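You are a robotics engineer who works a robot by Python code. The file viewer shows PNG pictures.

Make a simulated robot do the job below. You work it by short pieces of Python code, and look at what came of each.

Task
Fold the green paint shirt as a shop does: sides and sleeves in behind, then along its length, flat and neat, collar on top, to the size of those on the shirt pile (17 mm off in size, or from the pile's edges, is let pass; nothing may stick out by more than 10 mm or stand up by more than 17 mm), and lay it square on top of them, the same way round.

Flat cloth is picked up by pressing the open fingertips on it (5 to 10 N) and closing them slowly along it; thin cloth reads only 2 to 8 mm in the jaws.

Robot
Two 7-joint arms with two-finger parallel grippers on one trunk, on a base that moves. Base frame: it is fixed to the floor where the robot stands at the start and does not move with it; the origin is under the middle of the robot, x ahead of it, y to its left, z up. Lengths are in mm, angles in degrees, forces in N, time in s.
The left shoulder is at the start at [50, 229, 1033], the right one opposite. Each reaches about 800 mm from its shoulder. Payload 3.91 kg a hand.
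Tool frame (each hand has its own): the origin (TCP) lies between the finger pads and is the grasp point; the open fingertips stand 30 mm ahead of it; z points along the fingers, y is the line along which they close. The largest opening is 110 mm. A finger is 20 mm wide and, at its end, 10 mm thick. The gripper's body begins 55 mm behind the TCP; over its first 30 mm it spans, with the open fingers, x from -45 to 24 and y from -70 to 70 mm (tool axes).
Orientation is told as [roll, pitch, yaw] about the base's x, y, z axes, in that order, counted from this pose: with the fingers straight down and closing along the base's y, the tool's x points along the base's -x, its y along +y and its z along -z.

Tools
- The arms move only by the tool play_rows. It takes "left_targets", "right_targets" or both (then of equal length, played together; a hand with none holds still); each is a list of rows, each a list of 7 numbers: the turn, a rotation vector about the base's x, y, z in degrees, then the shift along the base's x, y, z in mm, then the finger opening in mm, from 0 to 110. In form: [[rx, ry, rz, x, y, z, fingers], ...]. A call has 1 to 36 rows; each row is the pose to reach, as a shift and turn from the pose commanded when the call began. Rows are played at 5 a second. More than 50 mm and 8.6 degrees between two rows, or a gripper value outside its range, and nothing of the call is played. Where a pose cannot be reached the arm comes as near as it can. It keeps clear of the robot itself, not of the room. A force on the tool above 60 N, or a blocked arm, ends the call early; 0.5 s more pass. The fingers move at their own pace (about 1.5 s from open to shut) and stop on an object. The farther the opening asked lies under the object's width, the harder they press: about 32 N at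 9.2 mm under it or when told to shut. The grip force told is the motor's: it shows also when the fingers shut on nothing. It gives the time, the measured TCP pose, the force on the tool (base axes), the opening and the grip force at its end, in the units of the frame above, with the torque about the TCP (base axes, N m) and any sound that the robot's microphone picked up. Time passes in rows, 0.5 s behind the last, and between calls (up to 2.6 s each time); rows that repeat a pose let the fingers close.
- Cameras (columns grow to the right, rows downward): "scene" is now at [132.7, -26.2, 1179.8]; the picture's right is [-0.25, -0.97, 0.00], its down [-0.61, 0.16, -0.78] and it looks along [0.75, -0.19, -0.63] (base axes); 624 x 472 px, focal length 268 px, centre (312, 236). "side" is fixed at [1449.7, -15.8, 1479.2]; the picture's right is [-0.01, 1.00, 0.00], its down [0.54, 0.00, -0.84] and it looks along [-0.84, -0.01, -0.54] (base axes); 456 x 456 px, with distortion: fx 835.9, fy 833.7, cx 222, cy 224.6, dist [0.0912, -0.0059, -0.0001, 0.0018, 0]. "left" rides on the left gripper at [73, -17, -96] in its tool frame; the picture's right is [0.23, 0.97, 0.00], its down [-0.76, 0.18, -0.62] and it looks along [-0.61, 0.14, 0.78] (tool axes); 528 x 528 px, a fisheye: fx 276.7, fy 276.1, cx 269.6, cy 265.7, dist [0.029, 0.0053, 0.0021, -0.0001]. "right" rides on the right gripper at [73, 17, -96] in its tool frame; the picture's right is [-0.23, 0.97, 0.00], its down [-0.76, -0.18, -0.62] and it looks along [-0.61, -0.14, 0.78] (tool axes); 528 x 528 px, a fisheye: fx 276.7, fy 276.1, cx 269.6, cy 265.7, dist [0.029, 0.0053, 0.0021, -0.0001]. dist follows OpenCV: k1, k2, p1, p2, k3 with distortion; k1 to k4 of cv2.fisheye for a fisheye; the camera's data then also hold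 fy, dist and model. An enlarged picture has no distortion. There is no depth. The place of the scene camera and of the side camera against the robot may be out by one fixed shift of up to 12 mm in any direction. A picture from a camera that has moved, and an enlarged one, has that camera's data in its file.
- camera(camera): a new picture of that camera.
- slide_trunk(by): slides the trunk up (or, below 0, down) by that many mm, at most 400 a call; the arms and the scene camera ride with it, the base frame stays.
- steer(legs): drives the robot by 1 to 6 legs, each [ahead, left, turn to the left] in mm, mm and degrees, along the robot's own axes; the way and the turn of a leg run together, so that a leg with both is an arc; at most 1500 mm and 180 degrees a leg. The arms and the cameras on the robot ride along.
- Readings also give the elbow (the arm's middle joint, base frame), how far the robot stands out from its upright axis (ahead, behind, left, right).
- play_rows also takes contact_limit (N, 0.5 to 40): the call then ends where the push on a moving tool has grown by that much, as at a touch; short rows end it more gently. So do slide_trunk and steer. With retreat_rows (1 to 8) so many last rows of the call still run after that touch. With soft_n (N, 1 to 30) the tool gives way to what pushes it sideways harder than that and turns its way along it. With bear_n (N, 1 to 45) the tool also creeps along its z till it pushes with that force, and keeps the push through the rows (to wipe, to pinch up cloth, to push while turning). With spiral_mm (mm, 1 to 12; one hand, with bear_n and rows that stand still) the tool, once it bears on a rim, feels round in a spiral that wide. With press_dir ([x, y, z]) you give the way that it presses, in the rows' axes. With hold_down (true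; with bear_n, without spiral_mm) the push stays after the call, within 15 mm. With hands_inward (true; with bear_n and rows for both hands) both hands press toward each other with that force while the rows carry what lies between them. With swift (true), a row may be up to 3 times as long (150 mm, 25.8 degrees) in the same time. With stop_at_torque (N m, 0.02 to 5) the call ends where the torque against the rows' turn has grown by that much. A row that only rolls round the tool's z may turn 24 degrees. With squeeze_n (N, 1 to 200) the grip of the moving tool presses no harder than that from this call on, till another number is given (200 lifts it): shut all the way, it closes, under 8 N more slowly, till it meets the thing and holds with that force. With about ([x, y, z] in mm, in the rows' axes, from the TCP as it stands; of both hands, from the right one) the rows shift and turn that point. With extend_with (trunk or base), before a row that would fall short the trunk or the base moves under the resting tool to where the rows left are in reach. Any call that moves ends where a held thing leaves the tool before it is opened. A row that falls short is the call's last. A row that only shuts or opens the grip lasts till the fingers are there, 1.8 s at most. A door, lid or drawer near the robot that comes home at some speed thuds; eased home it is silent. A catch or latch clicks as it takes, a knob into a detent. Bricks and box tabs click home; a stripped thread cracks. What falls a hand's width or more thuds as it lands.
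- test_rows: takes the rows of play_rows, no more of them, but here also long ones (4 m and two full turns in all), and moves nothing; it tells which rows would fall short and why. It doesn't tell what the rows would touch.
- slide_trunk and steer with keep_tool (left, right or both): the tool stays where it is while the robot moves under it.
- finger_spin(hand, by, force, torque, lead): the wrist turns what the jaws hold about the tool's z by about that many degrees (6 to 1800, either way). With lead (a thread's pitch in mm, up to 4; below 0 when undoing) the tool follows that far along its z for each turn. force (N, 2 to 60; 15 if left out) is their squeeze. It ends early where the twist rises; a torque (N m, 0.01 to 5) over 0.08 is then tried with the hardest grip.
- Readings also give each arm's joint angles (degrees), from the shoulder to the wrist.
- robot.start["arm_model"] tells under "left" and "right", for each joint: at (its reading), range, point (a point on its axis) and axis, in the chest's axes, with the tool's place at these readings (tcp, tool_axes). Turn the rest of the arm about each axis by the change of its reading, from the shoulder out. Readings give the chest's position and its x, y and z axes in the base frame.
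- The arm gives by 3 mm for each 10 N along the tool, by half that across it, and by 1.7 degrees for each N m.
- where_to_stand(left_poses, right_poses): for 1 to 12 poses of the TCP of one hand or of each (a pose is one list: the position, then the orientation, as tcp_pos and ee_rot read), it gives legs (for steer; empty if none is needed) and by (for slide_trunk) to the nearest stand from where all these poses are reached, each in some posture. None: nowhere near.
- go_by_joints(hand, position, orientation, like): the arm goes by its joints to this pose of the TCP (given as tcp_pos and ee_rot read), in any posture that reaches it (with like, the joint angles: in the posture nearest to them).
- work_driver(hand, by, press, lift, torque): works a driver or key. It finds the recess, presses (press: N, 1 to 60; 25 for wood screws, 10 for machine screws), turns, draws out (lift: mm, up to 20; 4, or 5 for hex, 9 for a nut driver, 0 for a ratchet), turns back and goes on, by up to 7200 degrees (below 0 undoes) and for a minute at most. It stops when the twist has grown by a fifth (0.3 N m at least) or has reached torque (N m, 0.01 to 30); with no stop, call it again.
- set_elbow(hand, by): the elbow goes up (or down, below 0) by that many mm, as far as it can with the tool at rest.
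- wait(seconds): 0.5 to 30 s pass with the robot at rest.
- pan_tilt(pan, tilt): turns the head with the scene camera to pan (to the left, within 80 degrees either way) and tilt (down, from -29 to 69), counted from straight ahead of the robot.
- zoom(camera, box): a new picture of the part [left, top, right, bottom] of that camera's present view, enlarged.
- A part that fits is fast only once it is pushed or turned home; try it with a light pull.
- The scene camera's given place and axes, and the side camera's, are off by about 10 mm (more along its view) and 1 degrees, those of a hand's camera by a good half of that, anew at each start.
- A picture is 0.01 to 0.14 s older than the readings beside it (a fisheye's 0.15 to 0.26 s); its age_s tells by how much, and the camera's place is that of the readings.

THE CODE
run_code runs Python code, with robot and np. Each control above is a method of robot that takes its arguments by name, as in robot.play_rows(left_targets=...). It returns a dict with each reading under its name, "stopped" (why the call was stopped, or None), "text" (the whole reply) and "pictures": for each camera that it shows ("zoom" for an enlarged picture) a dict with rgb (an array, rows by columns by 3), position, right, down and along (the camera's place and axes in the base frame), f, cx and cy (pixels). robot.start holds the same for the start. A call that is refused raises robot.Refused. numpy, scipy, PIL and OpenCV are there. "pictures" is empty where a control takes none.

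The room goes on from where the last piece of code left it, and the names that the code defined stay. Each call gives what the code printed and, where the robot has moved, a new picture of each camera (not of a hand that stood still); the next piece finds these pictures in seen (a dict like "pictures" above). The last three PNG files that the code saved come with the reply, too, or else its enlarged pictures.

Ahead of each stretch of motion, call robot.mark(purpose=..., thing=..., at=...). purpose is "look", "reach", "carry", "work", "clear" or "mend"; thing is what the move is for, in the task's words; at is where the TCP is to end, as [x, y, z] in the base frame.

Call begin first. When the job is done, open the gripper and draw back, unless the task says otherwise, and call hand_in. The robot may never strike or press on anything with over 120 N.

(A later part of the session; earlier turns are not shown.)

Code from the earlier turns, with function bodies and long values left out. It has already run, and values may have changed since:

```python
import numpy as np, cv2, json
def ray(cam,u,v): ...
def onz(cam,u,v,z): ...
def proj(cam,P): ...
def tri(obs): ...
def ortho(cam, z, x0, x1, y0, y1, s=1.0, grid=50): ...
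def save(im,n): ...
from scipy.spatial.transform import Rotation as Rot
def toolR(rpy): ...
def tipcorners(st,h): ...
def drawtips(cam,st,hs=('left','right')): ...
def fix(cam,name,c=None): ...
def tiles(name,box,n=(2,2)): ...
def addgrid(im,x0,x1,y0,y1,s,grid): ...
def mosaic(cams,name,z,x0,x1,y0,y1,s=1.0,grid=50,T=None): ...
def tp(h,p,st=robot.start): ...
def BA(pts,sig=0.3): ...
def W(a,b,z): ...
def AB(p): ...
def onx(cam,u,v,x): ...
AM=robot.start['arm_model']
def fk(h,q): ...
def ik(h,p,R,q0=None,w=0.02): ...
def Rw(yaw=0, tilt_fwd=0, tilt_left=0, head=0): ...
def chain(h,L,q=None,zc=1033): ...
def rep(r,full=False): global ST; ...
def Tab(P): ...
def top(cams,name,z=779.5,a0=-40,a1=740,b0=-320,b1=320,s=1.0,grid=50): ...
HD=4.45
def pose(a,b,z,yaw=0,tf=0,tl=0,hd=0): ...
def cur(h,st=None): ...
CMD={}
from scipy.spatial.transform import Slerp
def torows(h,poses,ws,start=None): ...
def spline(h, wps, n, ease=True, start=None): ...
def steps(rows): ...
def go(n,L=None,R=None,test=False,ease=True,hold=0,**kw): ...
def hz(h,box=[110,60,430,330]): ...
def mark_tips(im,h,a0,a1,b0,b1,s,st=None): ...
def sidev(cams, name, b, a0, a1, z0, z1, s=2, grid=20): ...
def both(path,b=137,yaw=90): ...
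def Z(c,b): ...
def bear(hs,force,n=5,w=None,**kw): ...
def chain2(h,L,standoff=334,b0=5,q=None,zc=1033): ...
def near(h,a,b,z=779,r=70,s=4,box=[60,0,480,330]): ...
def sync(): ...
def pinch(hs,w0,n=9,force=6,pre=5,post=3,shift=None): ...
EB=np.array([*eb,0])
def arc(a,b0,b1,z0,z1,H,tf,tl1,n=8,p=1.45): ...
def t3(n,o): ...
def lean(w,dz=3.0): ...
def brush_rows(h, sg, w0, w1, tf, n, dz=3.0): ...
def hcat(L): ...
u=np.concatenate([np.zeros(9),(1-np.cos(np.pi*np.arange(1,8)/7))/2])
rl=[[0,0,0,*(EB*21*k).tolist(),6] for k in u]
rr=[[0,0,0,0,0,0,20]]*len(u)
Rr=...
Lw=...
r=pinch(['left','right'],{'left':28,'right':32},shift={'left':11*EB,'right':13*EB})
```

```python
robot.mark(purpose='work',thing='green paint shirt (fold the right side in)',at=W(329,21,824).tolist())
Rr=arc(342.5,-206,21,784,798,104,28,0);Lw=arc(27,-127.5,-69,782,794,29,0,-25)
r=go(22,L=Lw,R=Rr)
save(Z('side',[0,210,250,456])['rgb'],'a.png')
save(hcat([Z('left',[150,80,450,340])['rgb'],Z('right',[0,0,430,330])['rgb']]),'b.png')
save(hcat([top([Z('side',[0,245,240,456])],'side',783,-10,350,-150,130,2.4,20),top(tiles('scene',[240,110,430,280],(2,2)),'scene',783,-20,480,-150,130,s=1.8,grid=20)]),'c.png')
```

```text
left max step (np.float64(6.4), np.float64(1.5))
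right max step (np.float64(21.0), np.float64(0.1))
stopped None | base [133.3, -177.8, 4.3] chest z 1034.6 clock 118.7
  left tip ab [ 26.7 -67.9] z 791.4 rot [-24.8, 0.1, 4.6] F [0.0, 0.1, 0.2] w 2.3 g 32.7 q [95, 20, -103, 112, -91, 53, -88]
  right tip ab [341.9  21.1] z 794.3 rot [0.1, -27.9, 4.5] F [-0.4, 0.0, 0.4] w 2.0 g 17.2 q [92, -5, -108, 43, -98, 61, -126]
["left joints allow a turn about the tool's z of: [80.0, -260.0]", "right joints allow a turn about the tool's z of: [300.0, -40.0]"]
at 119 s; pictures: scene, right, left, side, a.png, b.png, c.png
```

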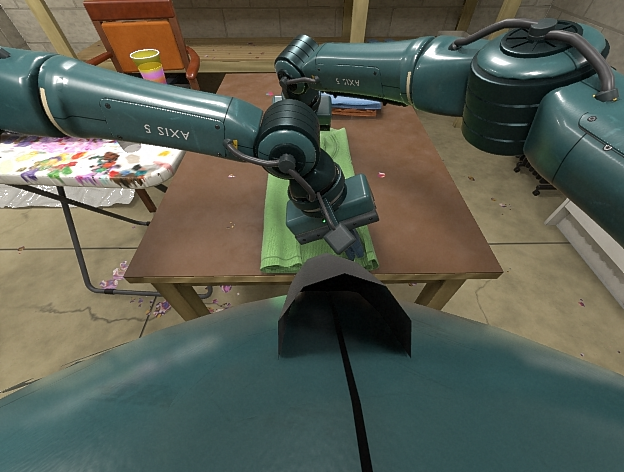

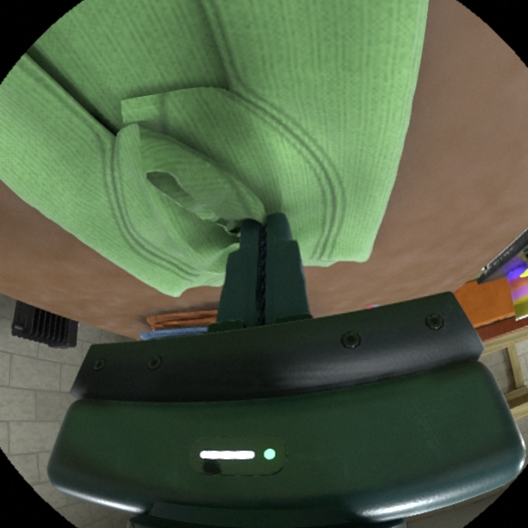

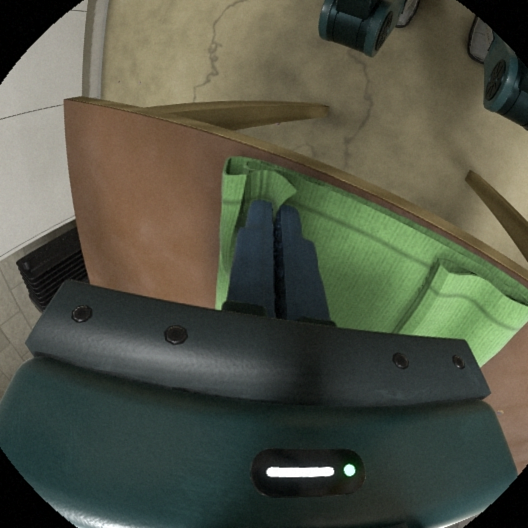

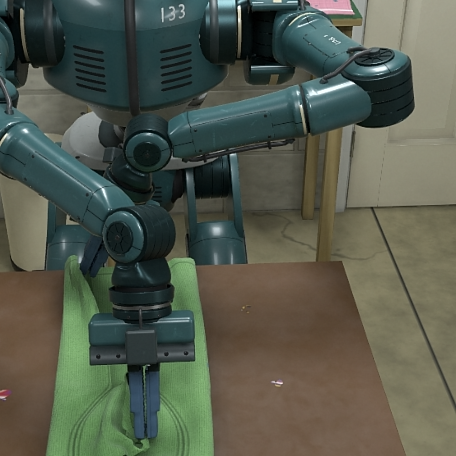

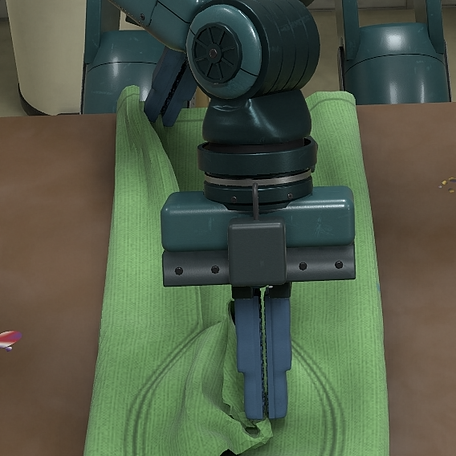

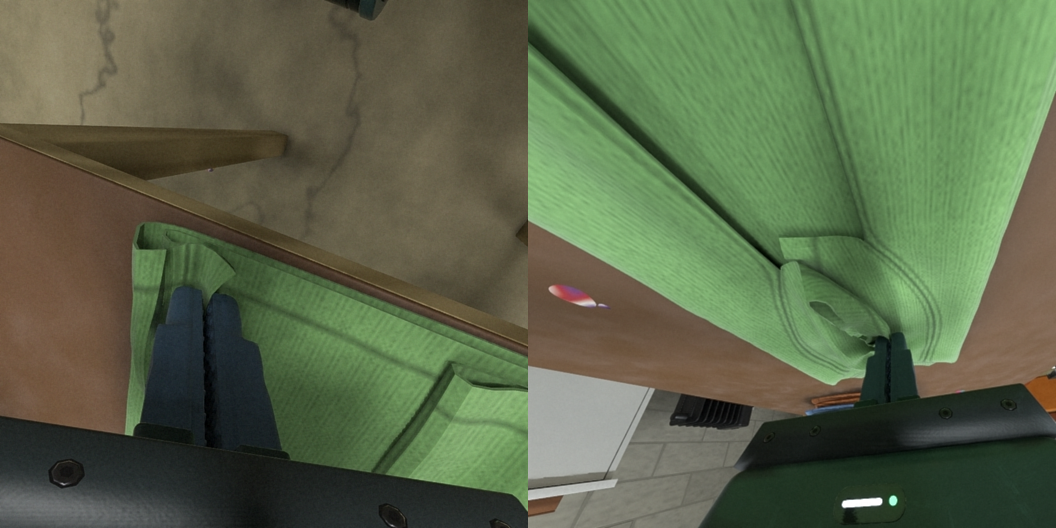

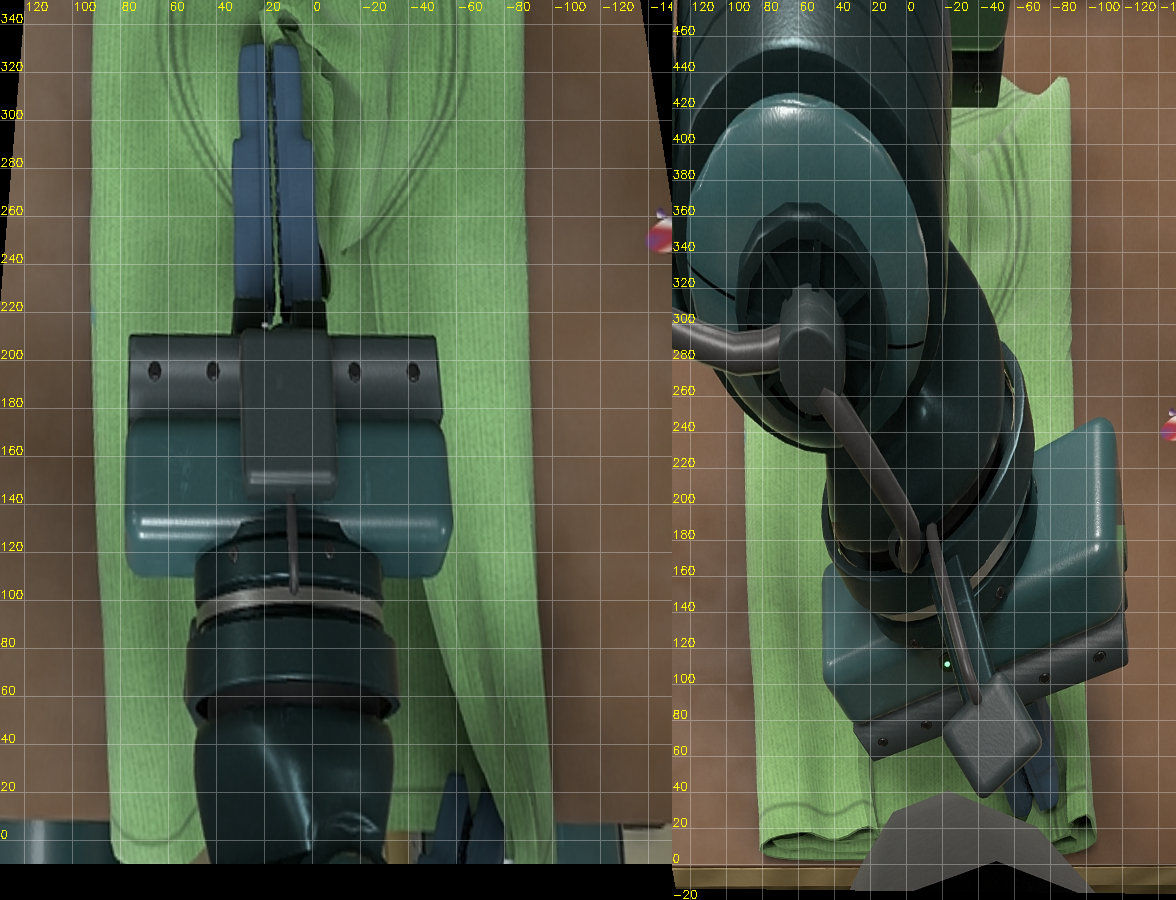

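```python
save(hcat([Z('left',[205,140,315,250])['rgb'],Z('side',[45,235,125,315])['rgb'],Z('scene',[335,225,395,285])['rgb']]),'a.png')
```

```text
at 119 s; pictures: a.png
```

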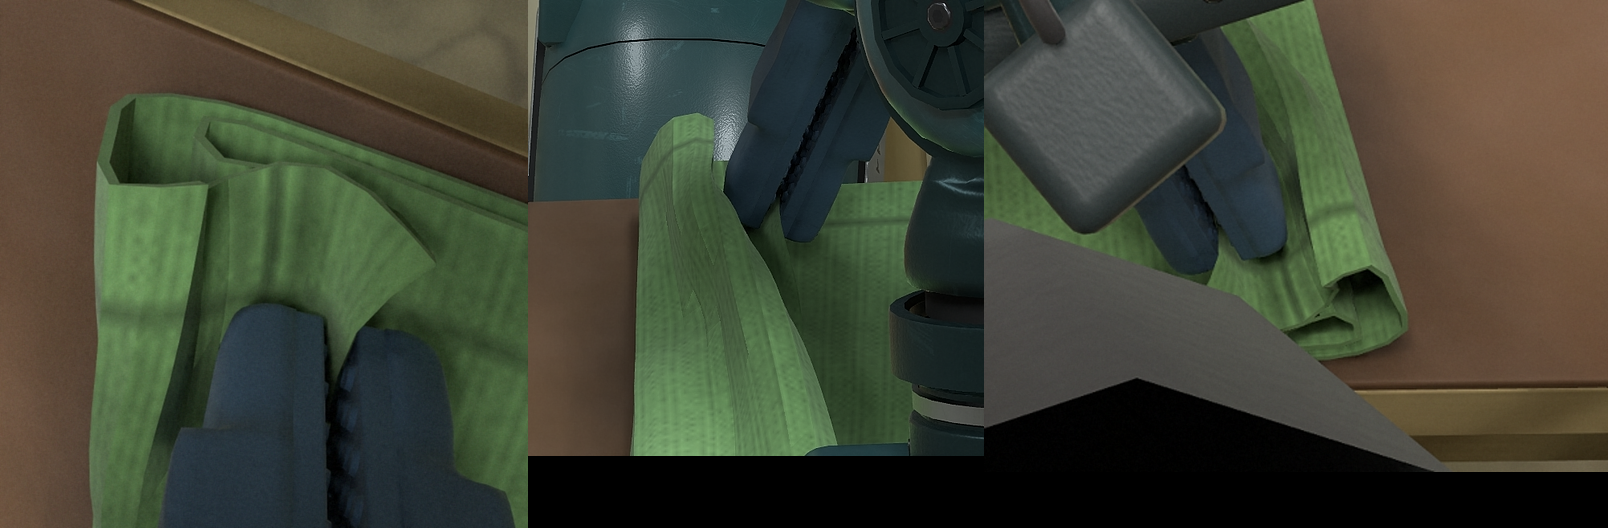

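```python
CMD.clear()
robot.mark(purpose='clear',thing='green paint shirt (right side)',at=W(329,45,860).tolist())
Lw=[(0.3,pose(27,-50,792,0,0,-25),0),(0.62,pose(27,-36,800,0,0,-22),22),(1,pose(27,-30,835,0,0,-10),22)]
Rr=[(0.3,pose(342,23,795,0,28),0),(0.68,pose(342,41,799,0,28),38),(1,pose(341,42,838,0,28),38)]
r=go(12,L=Lw,R=Rr,ease=False)
s1=Z('side',[40,235,146,341]);s2=Z('side',[60,326,190,456]);l1=Z('left',[150,100,330,280]);r1=Z('right',[70,50,310,290])
save(hcat([s1['rgb'],s2['rgb']]),'a.png');save(hcat([l1['rgb'],r1['rgb']]),'b.png')
save(top([Z('side',[0,245,240,456])],'side',783,-10,350,-150,130,2.4,20),'c.png')
```

```text
left max step (np.float64(10.6), np.float64(2.6))
right max step (np.float64(14.1), np.float64(0.0))
stopped None | base [133.3, -177.8, 4.3] chest z 1033.4 clock 121.7
  left tip ab [ 27.3 -29.8] z 834.5 rot [-10.0, -0.1, 4.3] F [-0.2, 0.1, 0.1] w 22.6 g 0.1 q [105, 17, -102, 110, -79, 69, -90]
  right tip ab [341.6  42.1] z 837.4 rot [0.0, -27.9, 4.5] F [0.2, -0.2, 0.0] w 36.3 g 0.0 q [96, -9, -106, 38, -95, 66, -128]
["left joints allow a turn about the tool's z of: [80.0, -320.0]", "right joints allow a turn about the tool's z of: [300.0, -40.0]"]
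at 122 s; pictures: scene, right, left, side, a.png, b.png, c.png
```

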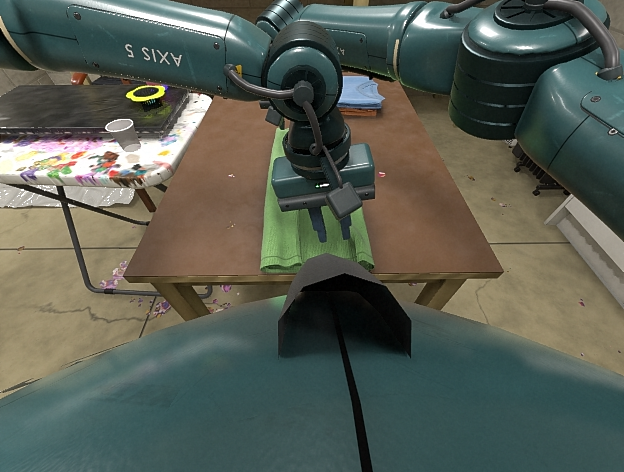

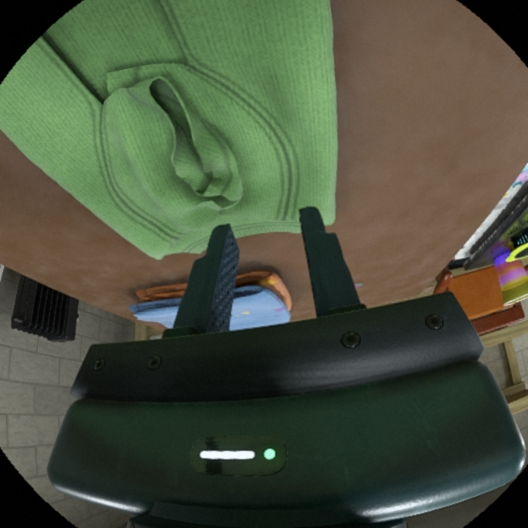

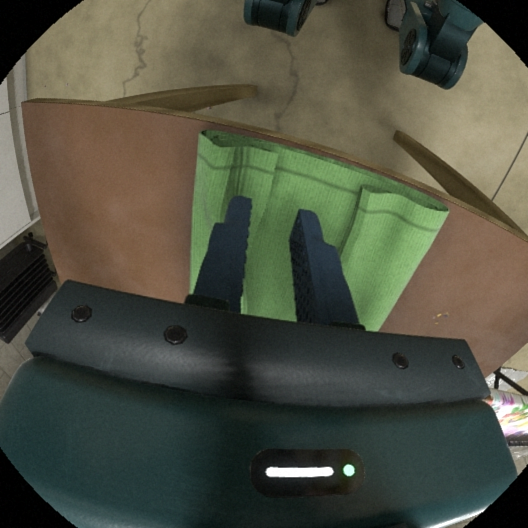

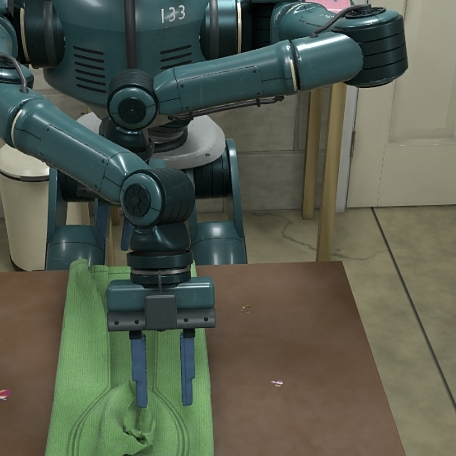

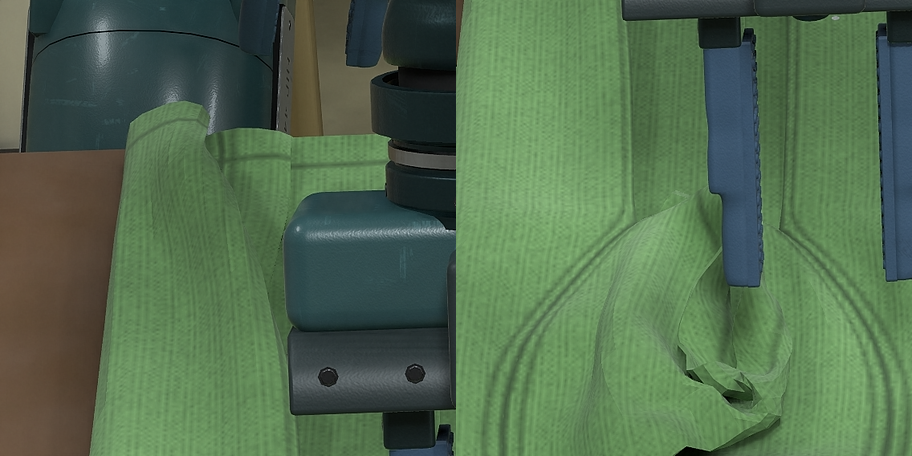

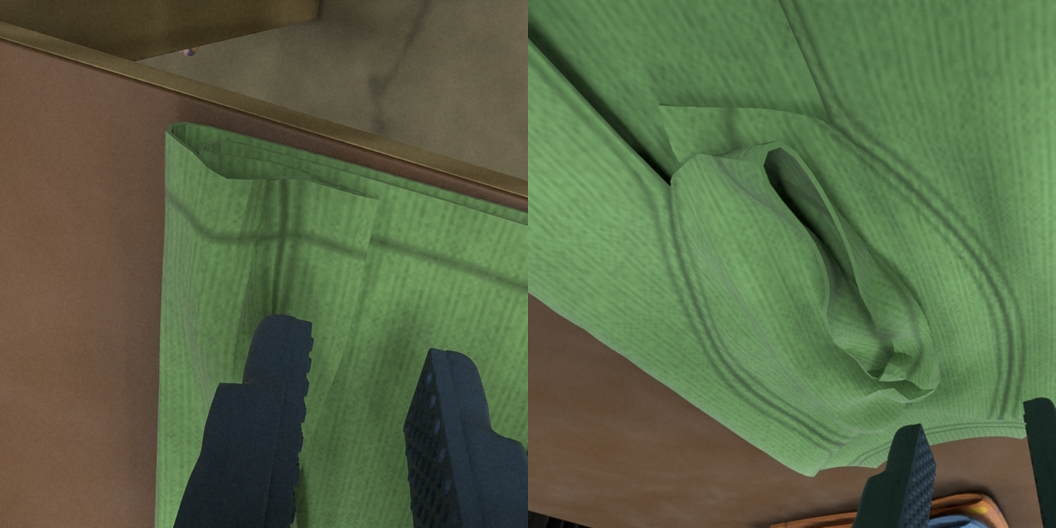

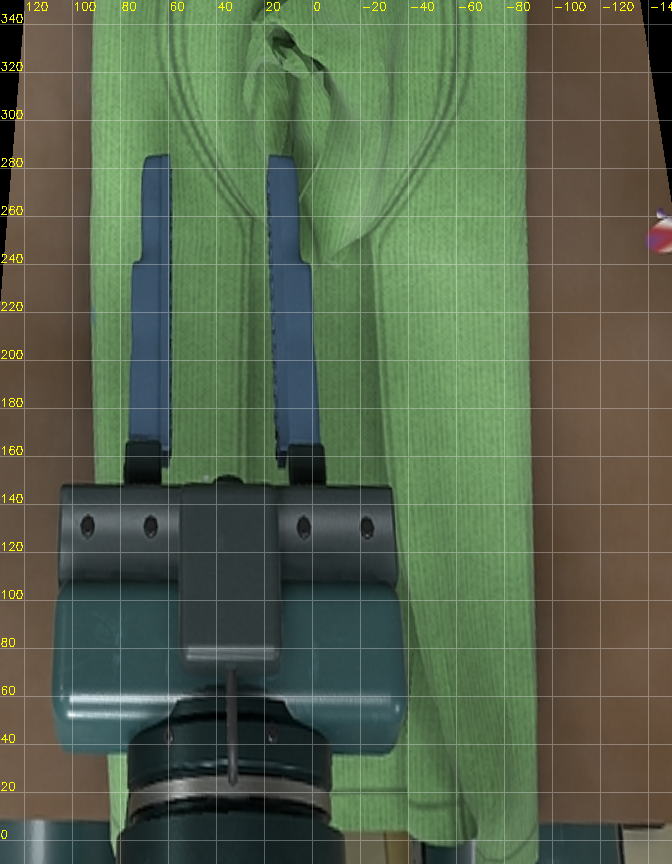

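```python
save(hcat([top([Z('left',[150,100,480,330])],'left',785,-10,110,-120,110,3.5,20),top([Z('right',[0,20,380,290])],'right',787,220,460,-110,110,3,20)]),'a.png')
t3('cuff top',[(fix(s2,'side'),688-456,372),(fix(r1,'right'),826-528,290)])
t3('tip',[(fix(s2,'side'),752-456,400),(fix(r1,'right'),882-528,381)])
t3('loop',[(fix(s1,'side'),170,102),(fix(l1,'left'),205,166)])
```

```text
cuff top [314.6  -5.4] 776.4 [0.9, 0.9]
tip [345.9  10.3] 798.5 [7.2, 7.2]
loop [  5.7 -78.1] 800.2 [0.2, 0.2]
at 122 s; pictures: a.png
```

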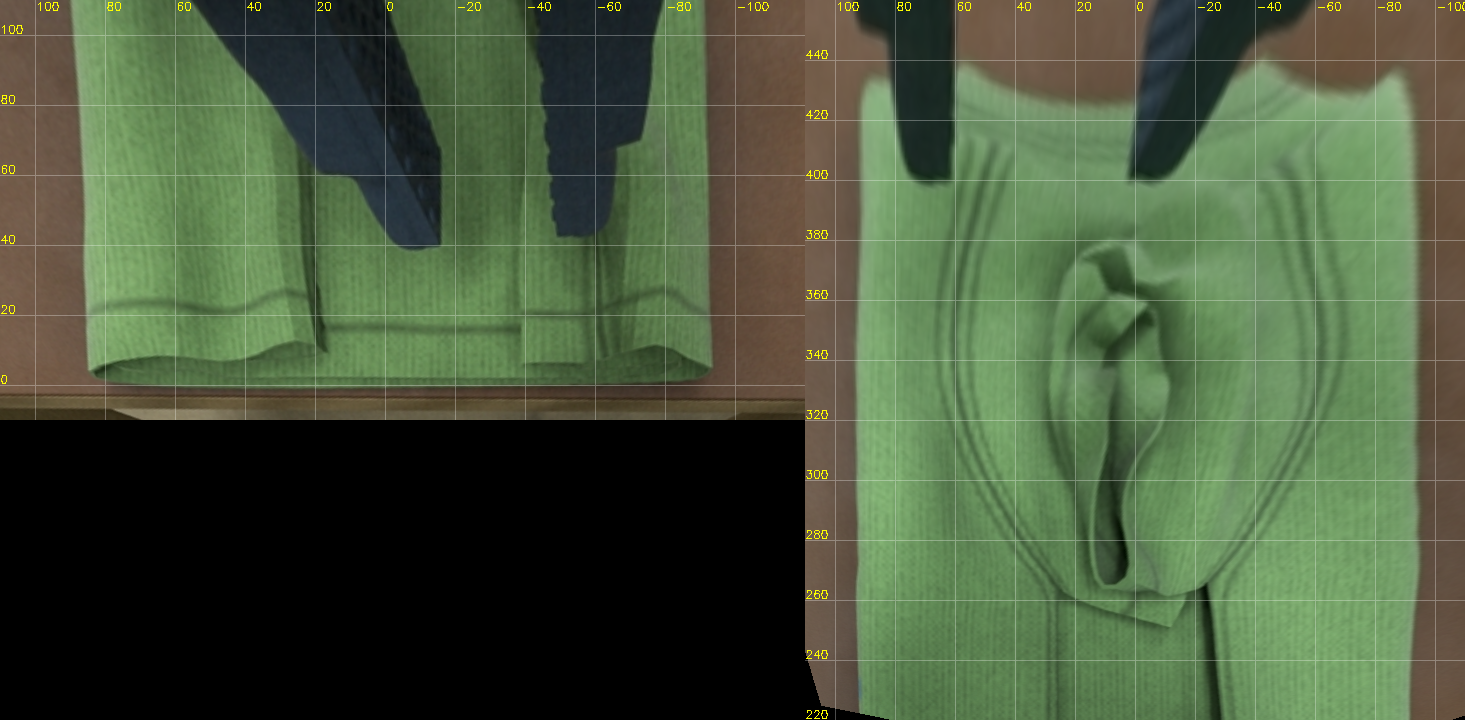

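```python
robot.mark(purpose='work',thing='green paint shirt (smooth the right flap)',at=W(321,10,814).tolist())
l0=lean(6)
Lw=[(0.6,pose(22,-77,822,0,0,l0),6),(1,pose(22,-77,786,0,0,l0),6)]
Rr=[(0.6,pose(336,-28,828,0,28,l0),6),(1,pose(335,-28,793,0,28,l0),6)]
r=go(9,L=Lw,R=Rr)
r=bear(['left','right'],4,9,6,press_dir=[0,0,-1])
print(r['left_torque'],r['right_torque'])
if r['left_wrist_force'][2]>2 and r['right_wrist_force'][2]>2:
    bl=brush_rows('left',-1,6,60,0,10);br=brush_rows('right',-1,6,86,28,10)
    r=robot.play_rows(left_targets=bl,right_targets=br);CMD.clear();rep(r)
save(hcat([Z('side',[40,235,146,341])['rgb'],Z('side',[60,326,200,456])['rgb']]),'a.png')
save(hcat([Z('left',[170,120,400,320])['rgb'],Z('right',[100,40,400,330])['rgb']]),'b.png')
```

```text
left max step (np.float64(14.5), np.float64(4.9))
right max step (np.float64(19.1), np.float64(2.6))
stopped None | base [133.3, -177.8, 4.3] chest z 1033.3 clock 124.3
  left tip ab [ 22.3 -76.7] z 785.9 rot [10.8, 0.0, 4.1] F [-0.1, -0.2, 0.5] w 5.1 g 0.3 q [103, -8, -108, 88, -76, 82, -88]
  right tip ab [335.5 -27.6] z 792.6 rot [12.2, -27.5, -1.2] F [0.0, 0.1, 0.1] w 5.9 g 0.0 q [93, 11, -107, 61, -97, 52, -122]
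["left joints allow a turn about the tool's z of: [80.0, -230.0]", "right joints allow a turn about the tool's z of: [300.0, -50.0]"]
stopped None | base [133.3, -177.8, 4.3] chest z 1033.3 clock 126.6
  left tip ab [ 22.3 -77.2] z 782.2 rot [10.8, 0.0, 4.2] F [0.3, 0.4, 3.2] w 5.1 g 0.0 q [102, -8, -108, 88, -76, 82, -88]
  right tip ab [335.1 -27.4] z 786.0 rot [12.1, -27.6, -1.2] F [-0.4, 0.2, 3.6] w 5.9 g 0.1 q [92, 11, -107, 61, -97, 52, -121]
[0.02, -0.01, -0.02] [-0.04, -0.04, -0.03]
stopped None | base [133.3, -177.8, 4.3] chest z 1033.3 clock 128.9
  left tip ab [ 21.7 -50. ] z 781.1 rot [2.5, -0.2, 4.2] F [-0.2, -0.4, 0.5] w 60.5 g 0.1 q [102, 3, -108, 100, -80, 74, -86]
  right tip ab [335.9  10.5] z 785.7 rot [1.5, -28.0, 3.8] F [-0.2, -1.3, 3.8] w 85.8 g 0.1 q [93, -2, -109, 49, -98, 59, -122]
at 129 s; pictures: scene, right, left, side, a.png, b.png
```

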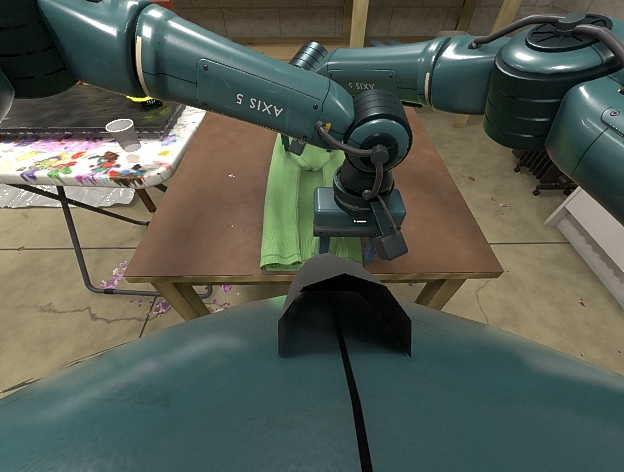

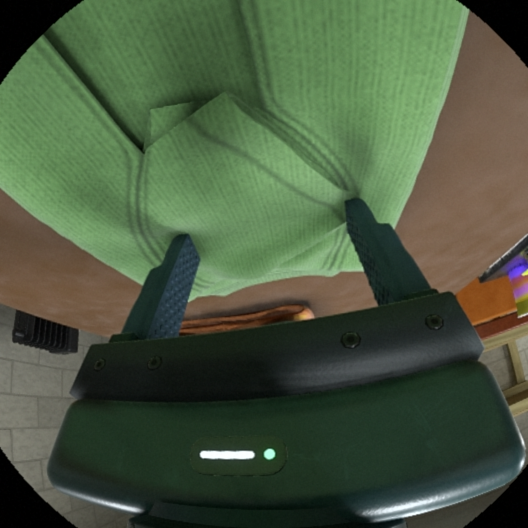

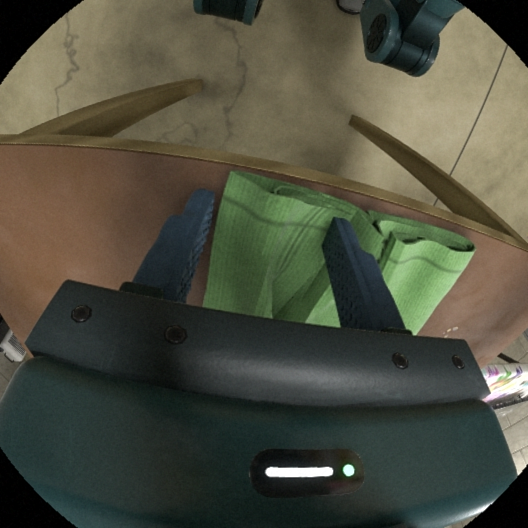

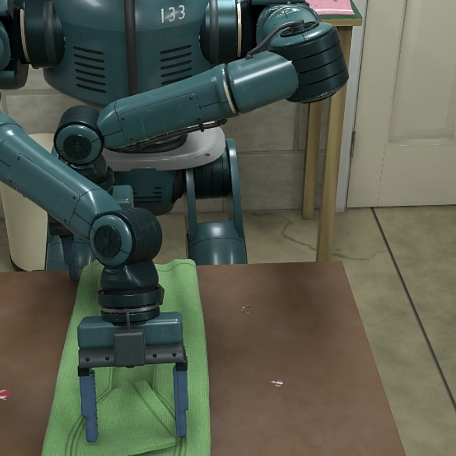

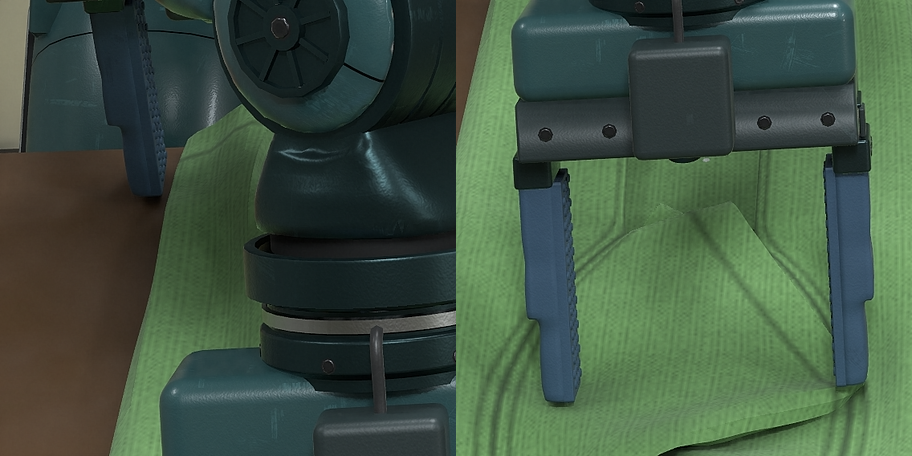

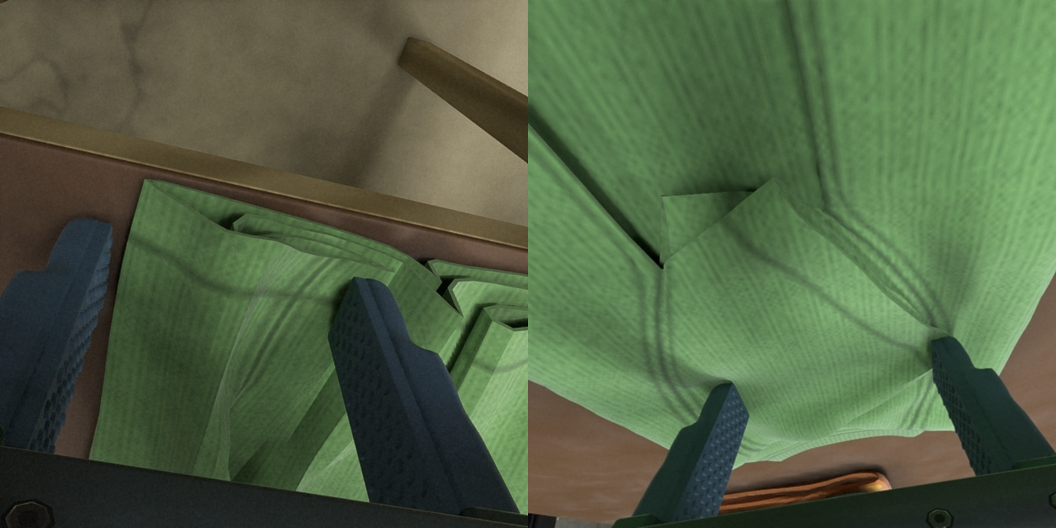

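```python
save(hcat([mark_tips(top([Z('left',[130,100,500,330])],'left',783,-10,110,-120,110,4,20),'left',-10,110,-120,110,4),Z('left',[300,170,460,330])['rgb']]),'a.png')
save(Z('scene',[250,215,390,285])['rgb'],'b.png')
```

```text
at 129 s; pictures: a.png, b.png
```

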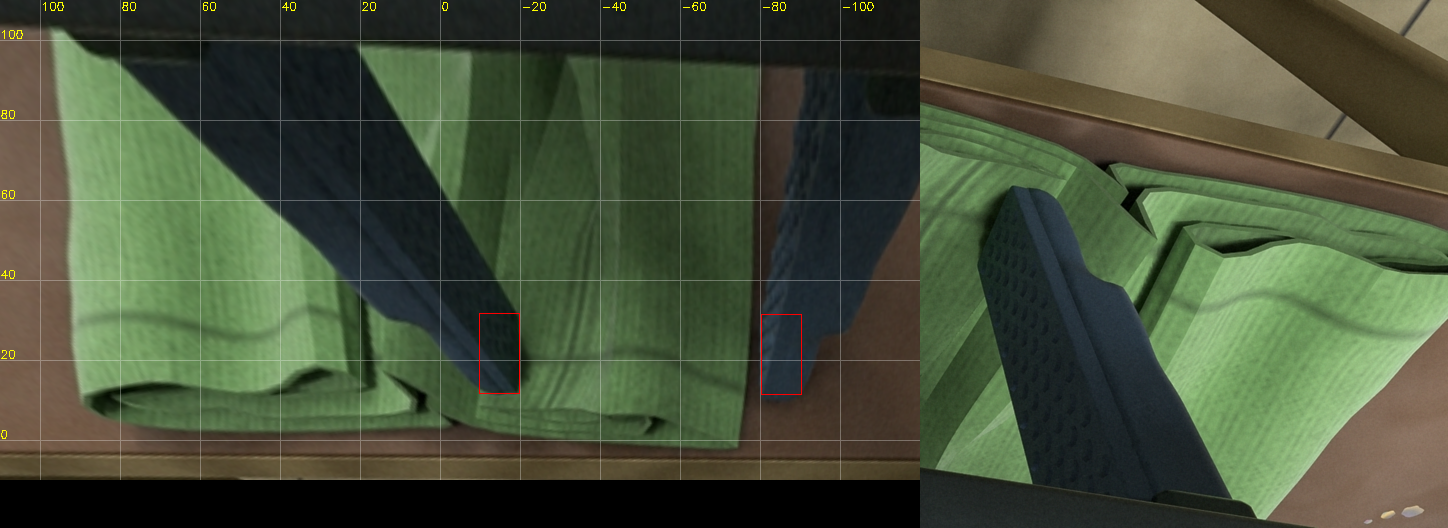

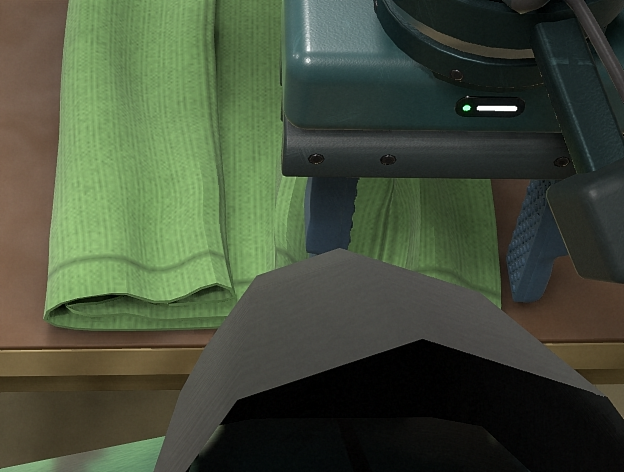

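```python
robot.mark(purpose='mend',thing='green paint shirt (draw the buckle at the hem flat)',at=W(22,-72,811).tolist())
def fr(w,tl,db):
    R=Rw(0,0,tl,HD);return -R[:,1]*(w/2+5)+EB*db,R
s0=fr(60,2.5,0)
ps=[fr(60,t,0) for t in(1,-0.5,-1.5,-1.5,-1.5)]+[fr(60,-1.5,-22*k) for k in (1-np.cos(np.pi*np.arange(1,8)/7))/2]
rows=torows('left',ps,[60]*len(ps),start=s0)
r=robot.play_rows(left_targets=rows,bear_n=3.5,press_dir=[0,0,-1]);CMD.clear();rep(r)
save(hcat([mark_tips(top([Z('left',[130,100,520,330])],'left',783,-10,110,-120,110,4,20),'left',-10,110,-120,110,4),Z('left',[220,130,500,330])['rgb']]),'a.png')
save(Z('scene',[250,215,390,285])['rgb'],'b.png')
```

```text
stopped None | base [133.3, -177.8, 4.3] chest z 1033.3 clock 132.1
  left tip ab [ 22.2 -71.7] z 782.1 rot [-1.1, -0.2, 4.2] F [-0.2, 0.9, 2.5] w 60.5 g 0.2 q [101, 2, -106, 98, -81, 72, -86]
  right tip ab [335.8  10.7] z 785.7 rot [1.5, -28.0, 3.8] F [0.2, -1.0, 3.9] w 85.8 g 0.4 q [93, -2, -109, 49, -98, 59, -122]
at 132 s; pictures: scene, left, side, a.png, b.png
```

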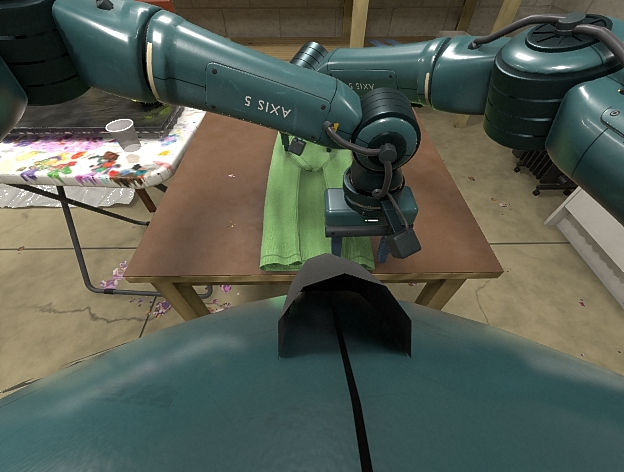

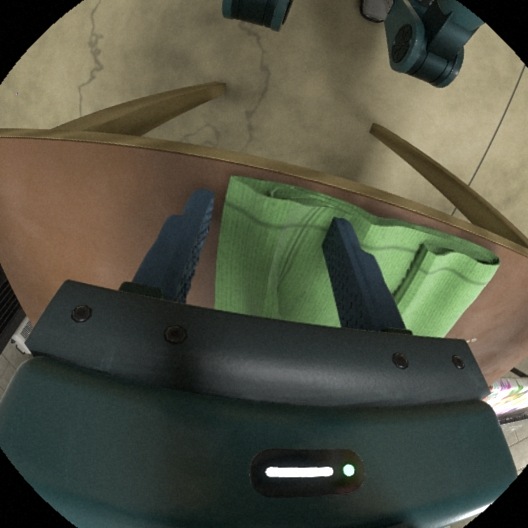

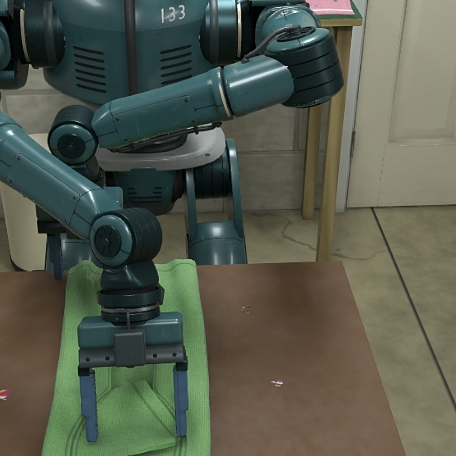

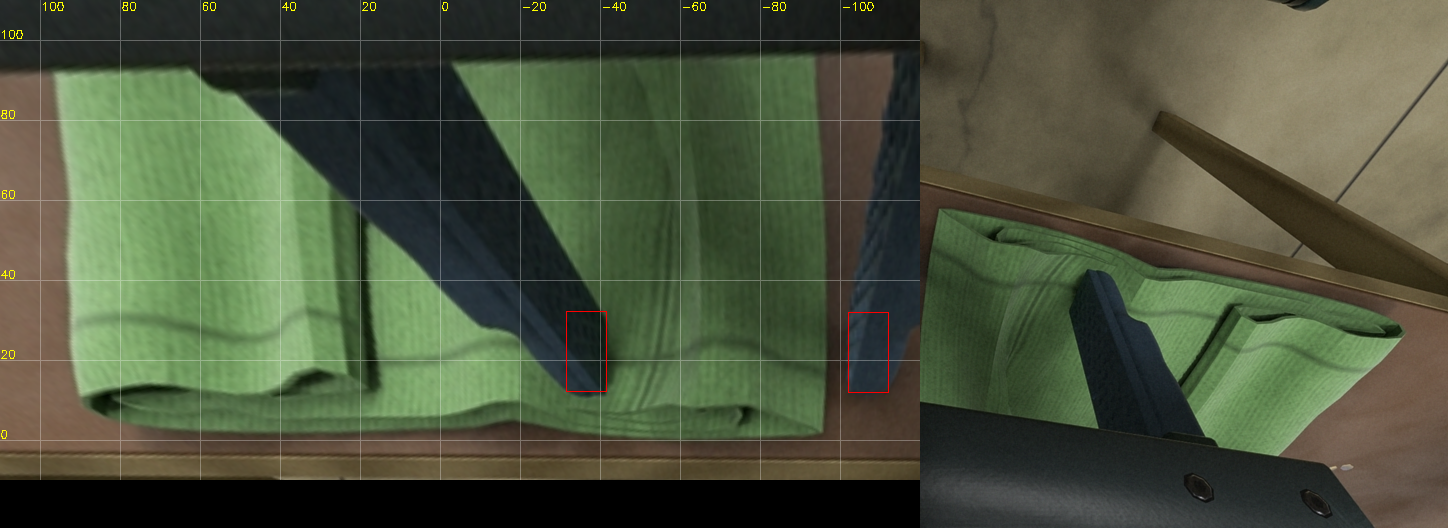

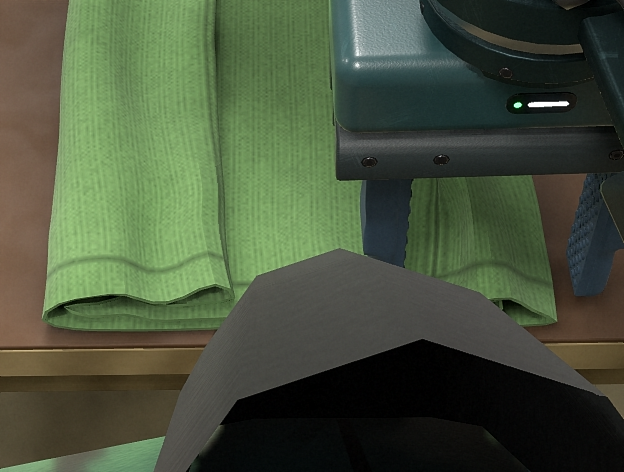

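```python
def Rp(h,gam,phi,head=0):
    sg=1 if h=='left' else -1
    return (Rot.from_euler('z',head,degrees=True)*Rot.from_euler('y',gam,degrees=True)*Rot.from_euler('z',-sg*phi,degrees=True)).as_matrix()@Rw(90*sg,90)
rg=np.array(AM['left']['range'])
def track(L,q,standoff,zc,show=True,h='left'):
    worst=0;out=[]
    for i in range(len(L)-1):
        (p0,R0_),(p1,R1_)=L[i],L[i+1];sl=Slerp([0,1],Rot.from_matrix([R0_,R1_]))
        for t in np.linspace(0,1,6)[1:]:
            R=sl(t).as_matrix();p=np.array(p0)*(1-t)+np.array(p1)*t+np.array([standoff,0,-zc])-30*R[:,2]
            q,e=ik(h,p,R,q,w=0.03);worst=max(worst,e)
        out.append((np.array(p1).tolist(),q.round().astype(int).tolist(),round(e,1),fk(h,q)[2][3].round().tolist()))
    if show:
        for o in out: print('   ',o)
    return worst,q
q0=np.array([104,25,-112,110,-82,72,-95.])
for so,zc,phi in((420,1033,45),(470,1033,45),(470,930,45),(420,900,45),(420,1033,55)):
    L=[([60,90,830],Rw(0,0)),([-50,85,800],Rp('left',40,phi)),([-50,85,782],Rp('left',0,phi)),([-10,50,782],Rp('left',0,phi)),([-80,50,960],Rp('left',60,phi)),([60,50,900],Rp('left',95,phi)),([155,50,800],Rp('left',120,phi))]
    print(so,zc,phi);print(track(L,q0,so,zc)[0])
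```

```text
420 1033 45
    ([-50, 85, 800], [44, 71, -77, 141, -162, 26, -15], np.float64(0.1), [138.0, 515.0, -84.0])
    ([-50, 85, 782], [-19, 46, -28, 129, -162, -3, -81], np.float64(0.0), [-5.0, 444.0, -218.0])
    ([-10, 50, 782], [-7, 39, -34, 123, -162, 3, -82], np.float64(0.0), [37.0, 414.0, -250.0])
    ([-80, 50, 960], [44, 27, -19, 142, -105, 99, -25], np.float64(10.6), [257.0, 364.0, -188.0])
    ([60, 50, 900], [52, 19, -24, 94, -97, 103, -35], np.float64(0.0), [293.0, 322.0, -169.0])
    ([155, 50, 800], [76, 1, -32, 12, -100, 104, -67], np.float64(0.3), [355.0, 224.0, -61.0])
29.686203377283235
470 1033 45
    ([-50, 85, 800], [51, 66, -78, 132, -148, 24, -24], np.float64(0.1), [164.0, 504.0, -87.0])
    ([-50, 85, 782], [-6, 46, -33, 122, -162, -2, -75], np.float64(0.0), [43.0, 443.0, -225.0])
    ([-10, 50, 782], [5, 39, -39, 116, -162, 3, -76], np.float64(0.0), [87.0, 413.0, -248.0])
    ([-80, 50, 960], [50, 38, -29, 135, -104, 83, -28], np.float64(0.0), [252.0, 414.0, -147.0])
    ([60, 50, 900], [62, 22, -36, 80, -90, 95, -42], np.float64(0.0), [315.0, 336.0, -123.0])
    ([155, 50, 800], [79, 1, -41, 8, -91, 97, -69], np.float64(35.9), [357.0, 219.0, -45.0])
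35.94941013463389
470 930 45
    ([-50, 85, 800], [83, 70, -90, 139, -127, 29, -24], np.float64(0.1), [175.0, 513.0, -15.0])
    ([-50, 85, 782], [1, 51, -27, 137, -162, 15, -63], np.float64(0.0), [70.0, 464.0, -203.0])
    ([-10, 50, 782], [13, 42, -36, 130, -161, 20, -66], np.float64(0.0), [120.0, 430.0, -226.0])
    ([-80, 50, 960], [71, 34, -28, 126, -92, 91, -21], np.float64(0.0), [303.0, 397.0, -67.0])
    ([60, 50, 900], [76, 21, -37, 75, -84, 100, -36], np.float64(0.0), [339.0, 329.0, -57.0])
    ([155, 50, 800], [88, 1, -43, 8, -87, 104, -62], np.float64(31.0), [360.0, 220.0, 4.0])
30.972858238057093
420 900 45
    ([-50, 85, 800], [93, 74, -92, 142, -107, 30, -36], np.float64(27.0), [156.0, 521.0, 4.0])
    ([-50, 85, 782], [-6, 55, -23, 142, -162, 9, -63], np.float64(26.1), [48.0, 478.0, -186.0])
    ([-10, 50, 782], [6, 42, -30, 142, -162, 28, -66], np.float64(0.0), [91.0, 430.0, -233.0])
    ([-80, 50, 960], [74, 24, -19, 131, -90, 105, -10], np.float64(0.0), [329.0, 351.0, -60.0])
    ([60, 50, 900], [72, 18, -26, 87, -87, 108, -24], np.float64(0.0), [338.0, 318.0, -76.0])
    ([155, 50, 800], [83, 5, -34, 25, -90, 112, -50], np.float64(0.0), [360.0, 243.0, -21.0])
41.8376909332824
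420 1033 55
    ([-50, 85, 800], [41, 72, -74, 135, -131, 10, -46], np.float64(0.2), [128.0, 519.0, -80.0])
    ([-50, 85, 782], [-4, 58, -40, 125, -162, -12, -71], np.float64(0.0), [51.0, 484.0, -177.0])
    ([-10, 50, 782], [9, 51, -48, 119, -162, -6, -70], np.float64(0.0), [94.0, 459.0, -204.0])
    ([-80, 50, 960], [52, 58, -38, 142, -92, 56, -31], np.float64(5.0), [196.0, 486.0, -96.0])
    ([60, 50, 900], [59, 38, -46, 95, -73, 75, -41], np.float64(0.0), [275.0, 407.0, -119.0])
    ([155, 50, 800], [70, 11, -52, 29, -69, 95, -61], np.float64(0.0), [342.0, 275.0, -96.0])
12.46500230817508
at 132 s; pictures: none, as the robot has not moved
```

```python
def pp(h,a,b,z,gam,phi): return (W(a,b*(1 if h=='left' else -1),z),Rp(h,gam,phi,HD))
def testseq(so,dz,phi,gend=105,hands=('left','right'),aend=155):
    da=so-334;args={}
    for h in hands:
        sg=1 if h=='left' else -1
        K=[pose(70+da,80*sg,850-dz,0,0),pp(h,-40+da,95,820-dz,45,phi),pp(h,-50+da,88,782-dz,0,phi),pp(h,-10+da,50,782-dz,0,phi),pp(h,-50+da,50,900-dz,45,phi),pp(h,-60+da,50,950-dz,70,phi),pp(h,50+da,50,910-dz,90,phi),pp(h,aend+da,50,805-dz,gend,phi),pp(h,100+da,70,880-dz,80,phi),pp(h,-40+da,95,820-dz,45,phi),pp(h,-50+da,88,782-dz,0,phi)]
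        ps=[K[0]]
        for k0,k1 in zip(K[:-1],K[1:]):
            sl=Slerp([0,1],Rot.from_matrix([k0[1],k1[1]]))
            ps+=[(k0[0]*(1-t)+k1[0]*t,sl(t).as_matrix()) for t in(1/3,2/3,1)]
        args[h+'_targets']=torows(h,ps,[30]*len(ps))
    try: t=robot.test_rows(**args)['text']
    except robot.Refused as e: t='refused '+str(e)
    print(so,dz,phi,'->',t[:700])
for so,dz,phi in((430,0,45),(470,0,45),(430,60,45),(470,-60,45),(450,0,55),(450,0,35)): testseq(so,dz,phi,hands=('left',))
```

```text
430 0 45 -> left hand would fall short: row 13 (row 13: joint 4 at its end (1 is at the shoulder); short by 33.0 mm and 11.0 degrees; another posture of the arm reaches the last pose; with extend_with the robot looks for a place from which the rows are in reach)
470 0 45 -> left hand would fall short: row 1, 2, 22 (row 1: the arm would meet the other arm; short by 68.0 mm and 0.0 degrees; another posture of the arm reaches the last pose; with extend_with the robot looks for a place from which the rows are in reach)
430 60 45 -> every row is in reach
470 -60 45 -> left hand would fall short: row 1, 2, 22 (row 1: the arm would meet the other arm; short by 124.0 mm and 0.0 degrees; another posture of the arm reaches the last pose; with extend_with the robot looks for a place from which the rows are in reach)
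450 0 55 -> left hand would fall short: row 1 (row 1: the arm would meet the other arm; short by 34.0 mm and 0.0 degrees; another posture of the arm reaches the last pose; with extend_with the robot looks for a place from which the rows are in reach)
450 0 35 -> left hand would fall short: row 1 (row 1: the arm would meet the other arm; short by 34.0 mm and 0.0 degrees; another posture of the arm reaches the last pose; with extend_with the robot looks for a place from which the rows are in reach)
at 132 s; pictures: scene, side
```

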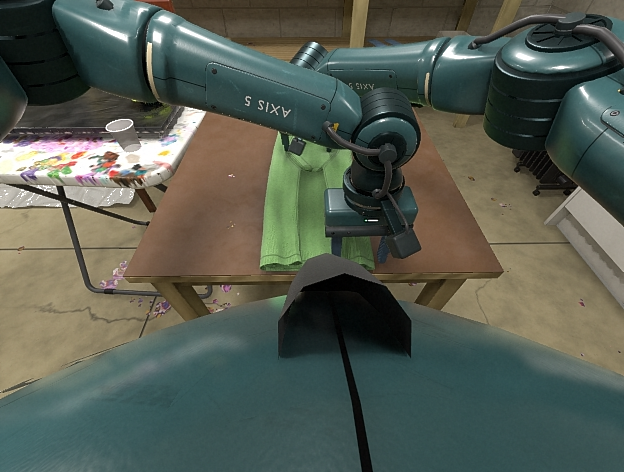

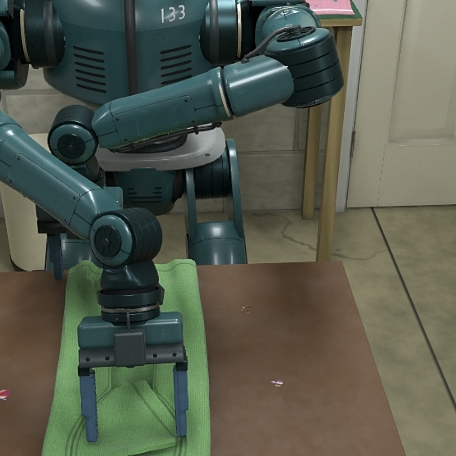

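```python
robot.mark(purpose='reach',thing='green paint shirt (hem end)',at=W(70,0,812).tolist())
Lw=[(0.16,pose(24,-68,818,0,0),58),(0.7,pose(66,84,822,0,0),56),(1,pose(70,88,797,0,0),56)]
Rr=[(0.16,pose(334,8,825,0,27),84),(0.5,pose(215,-70,850,0,14),66),(0.86,pose(82,-88,822,0,0),56),(1,pose(70,-88,795,0,0),56)]
go(17,L=Lw,R=Rr,test=True)
r=go(17,L=Lw,R=Rr)
save(hcat([top([Z('side',[0,245,240,456])],'side',784,-10,350,-130,130,2.4,20),top(tiles('scene',[240,110,390,280],(2,2)),'scene',784,-20,480,-130,130,s=1.9,grid=20)]),'a.png')
save(Z('scene',[255,112,375,202])['rgb'],'b.png')
```

```text
left max step (np.float64(31.3), np.float64(0.4))
right max step (np.float64(38.6), np.float64(2.9))
every row is in reach
left max step (np.float64(31.3), np.float64(0.4))
right max step (np.float64(38.6), np.float64(2.9))
stopped None | base [133.3, -177.8, 4.3] chest z 1033.8 clock 135.9
  left tip ab [69.8 87.9] z 795.1 rot [-0.4, 0.3, 4.5] F [-0.4, 0.2, 0.2] w 57.3 g 0.1 q [103, 30, -109, 110, -83, 74, -102]
  right tip ab [ 69.3 -86.6] z 792.9 rot [0.4, 0.1, 4.2] F [0.2, 0.0, 0.5] w 56.9 g 0.1 q [102, 30, -108, 110, -84, 75, -103]
["left joints allow a turn about the tool's z of: [70.0, -290.0]", "right joints allow a turn about the tool's z of: [290.0, -70.0]"]
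at 136 s; pictures: scene, right, left, side, a.png, b.png
```

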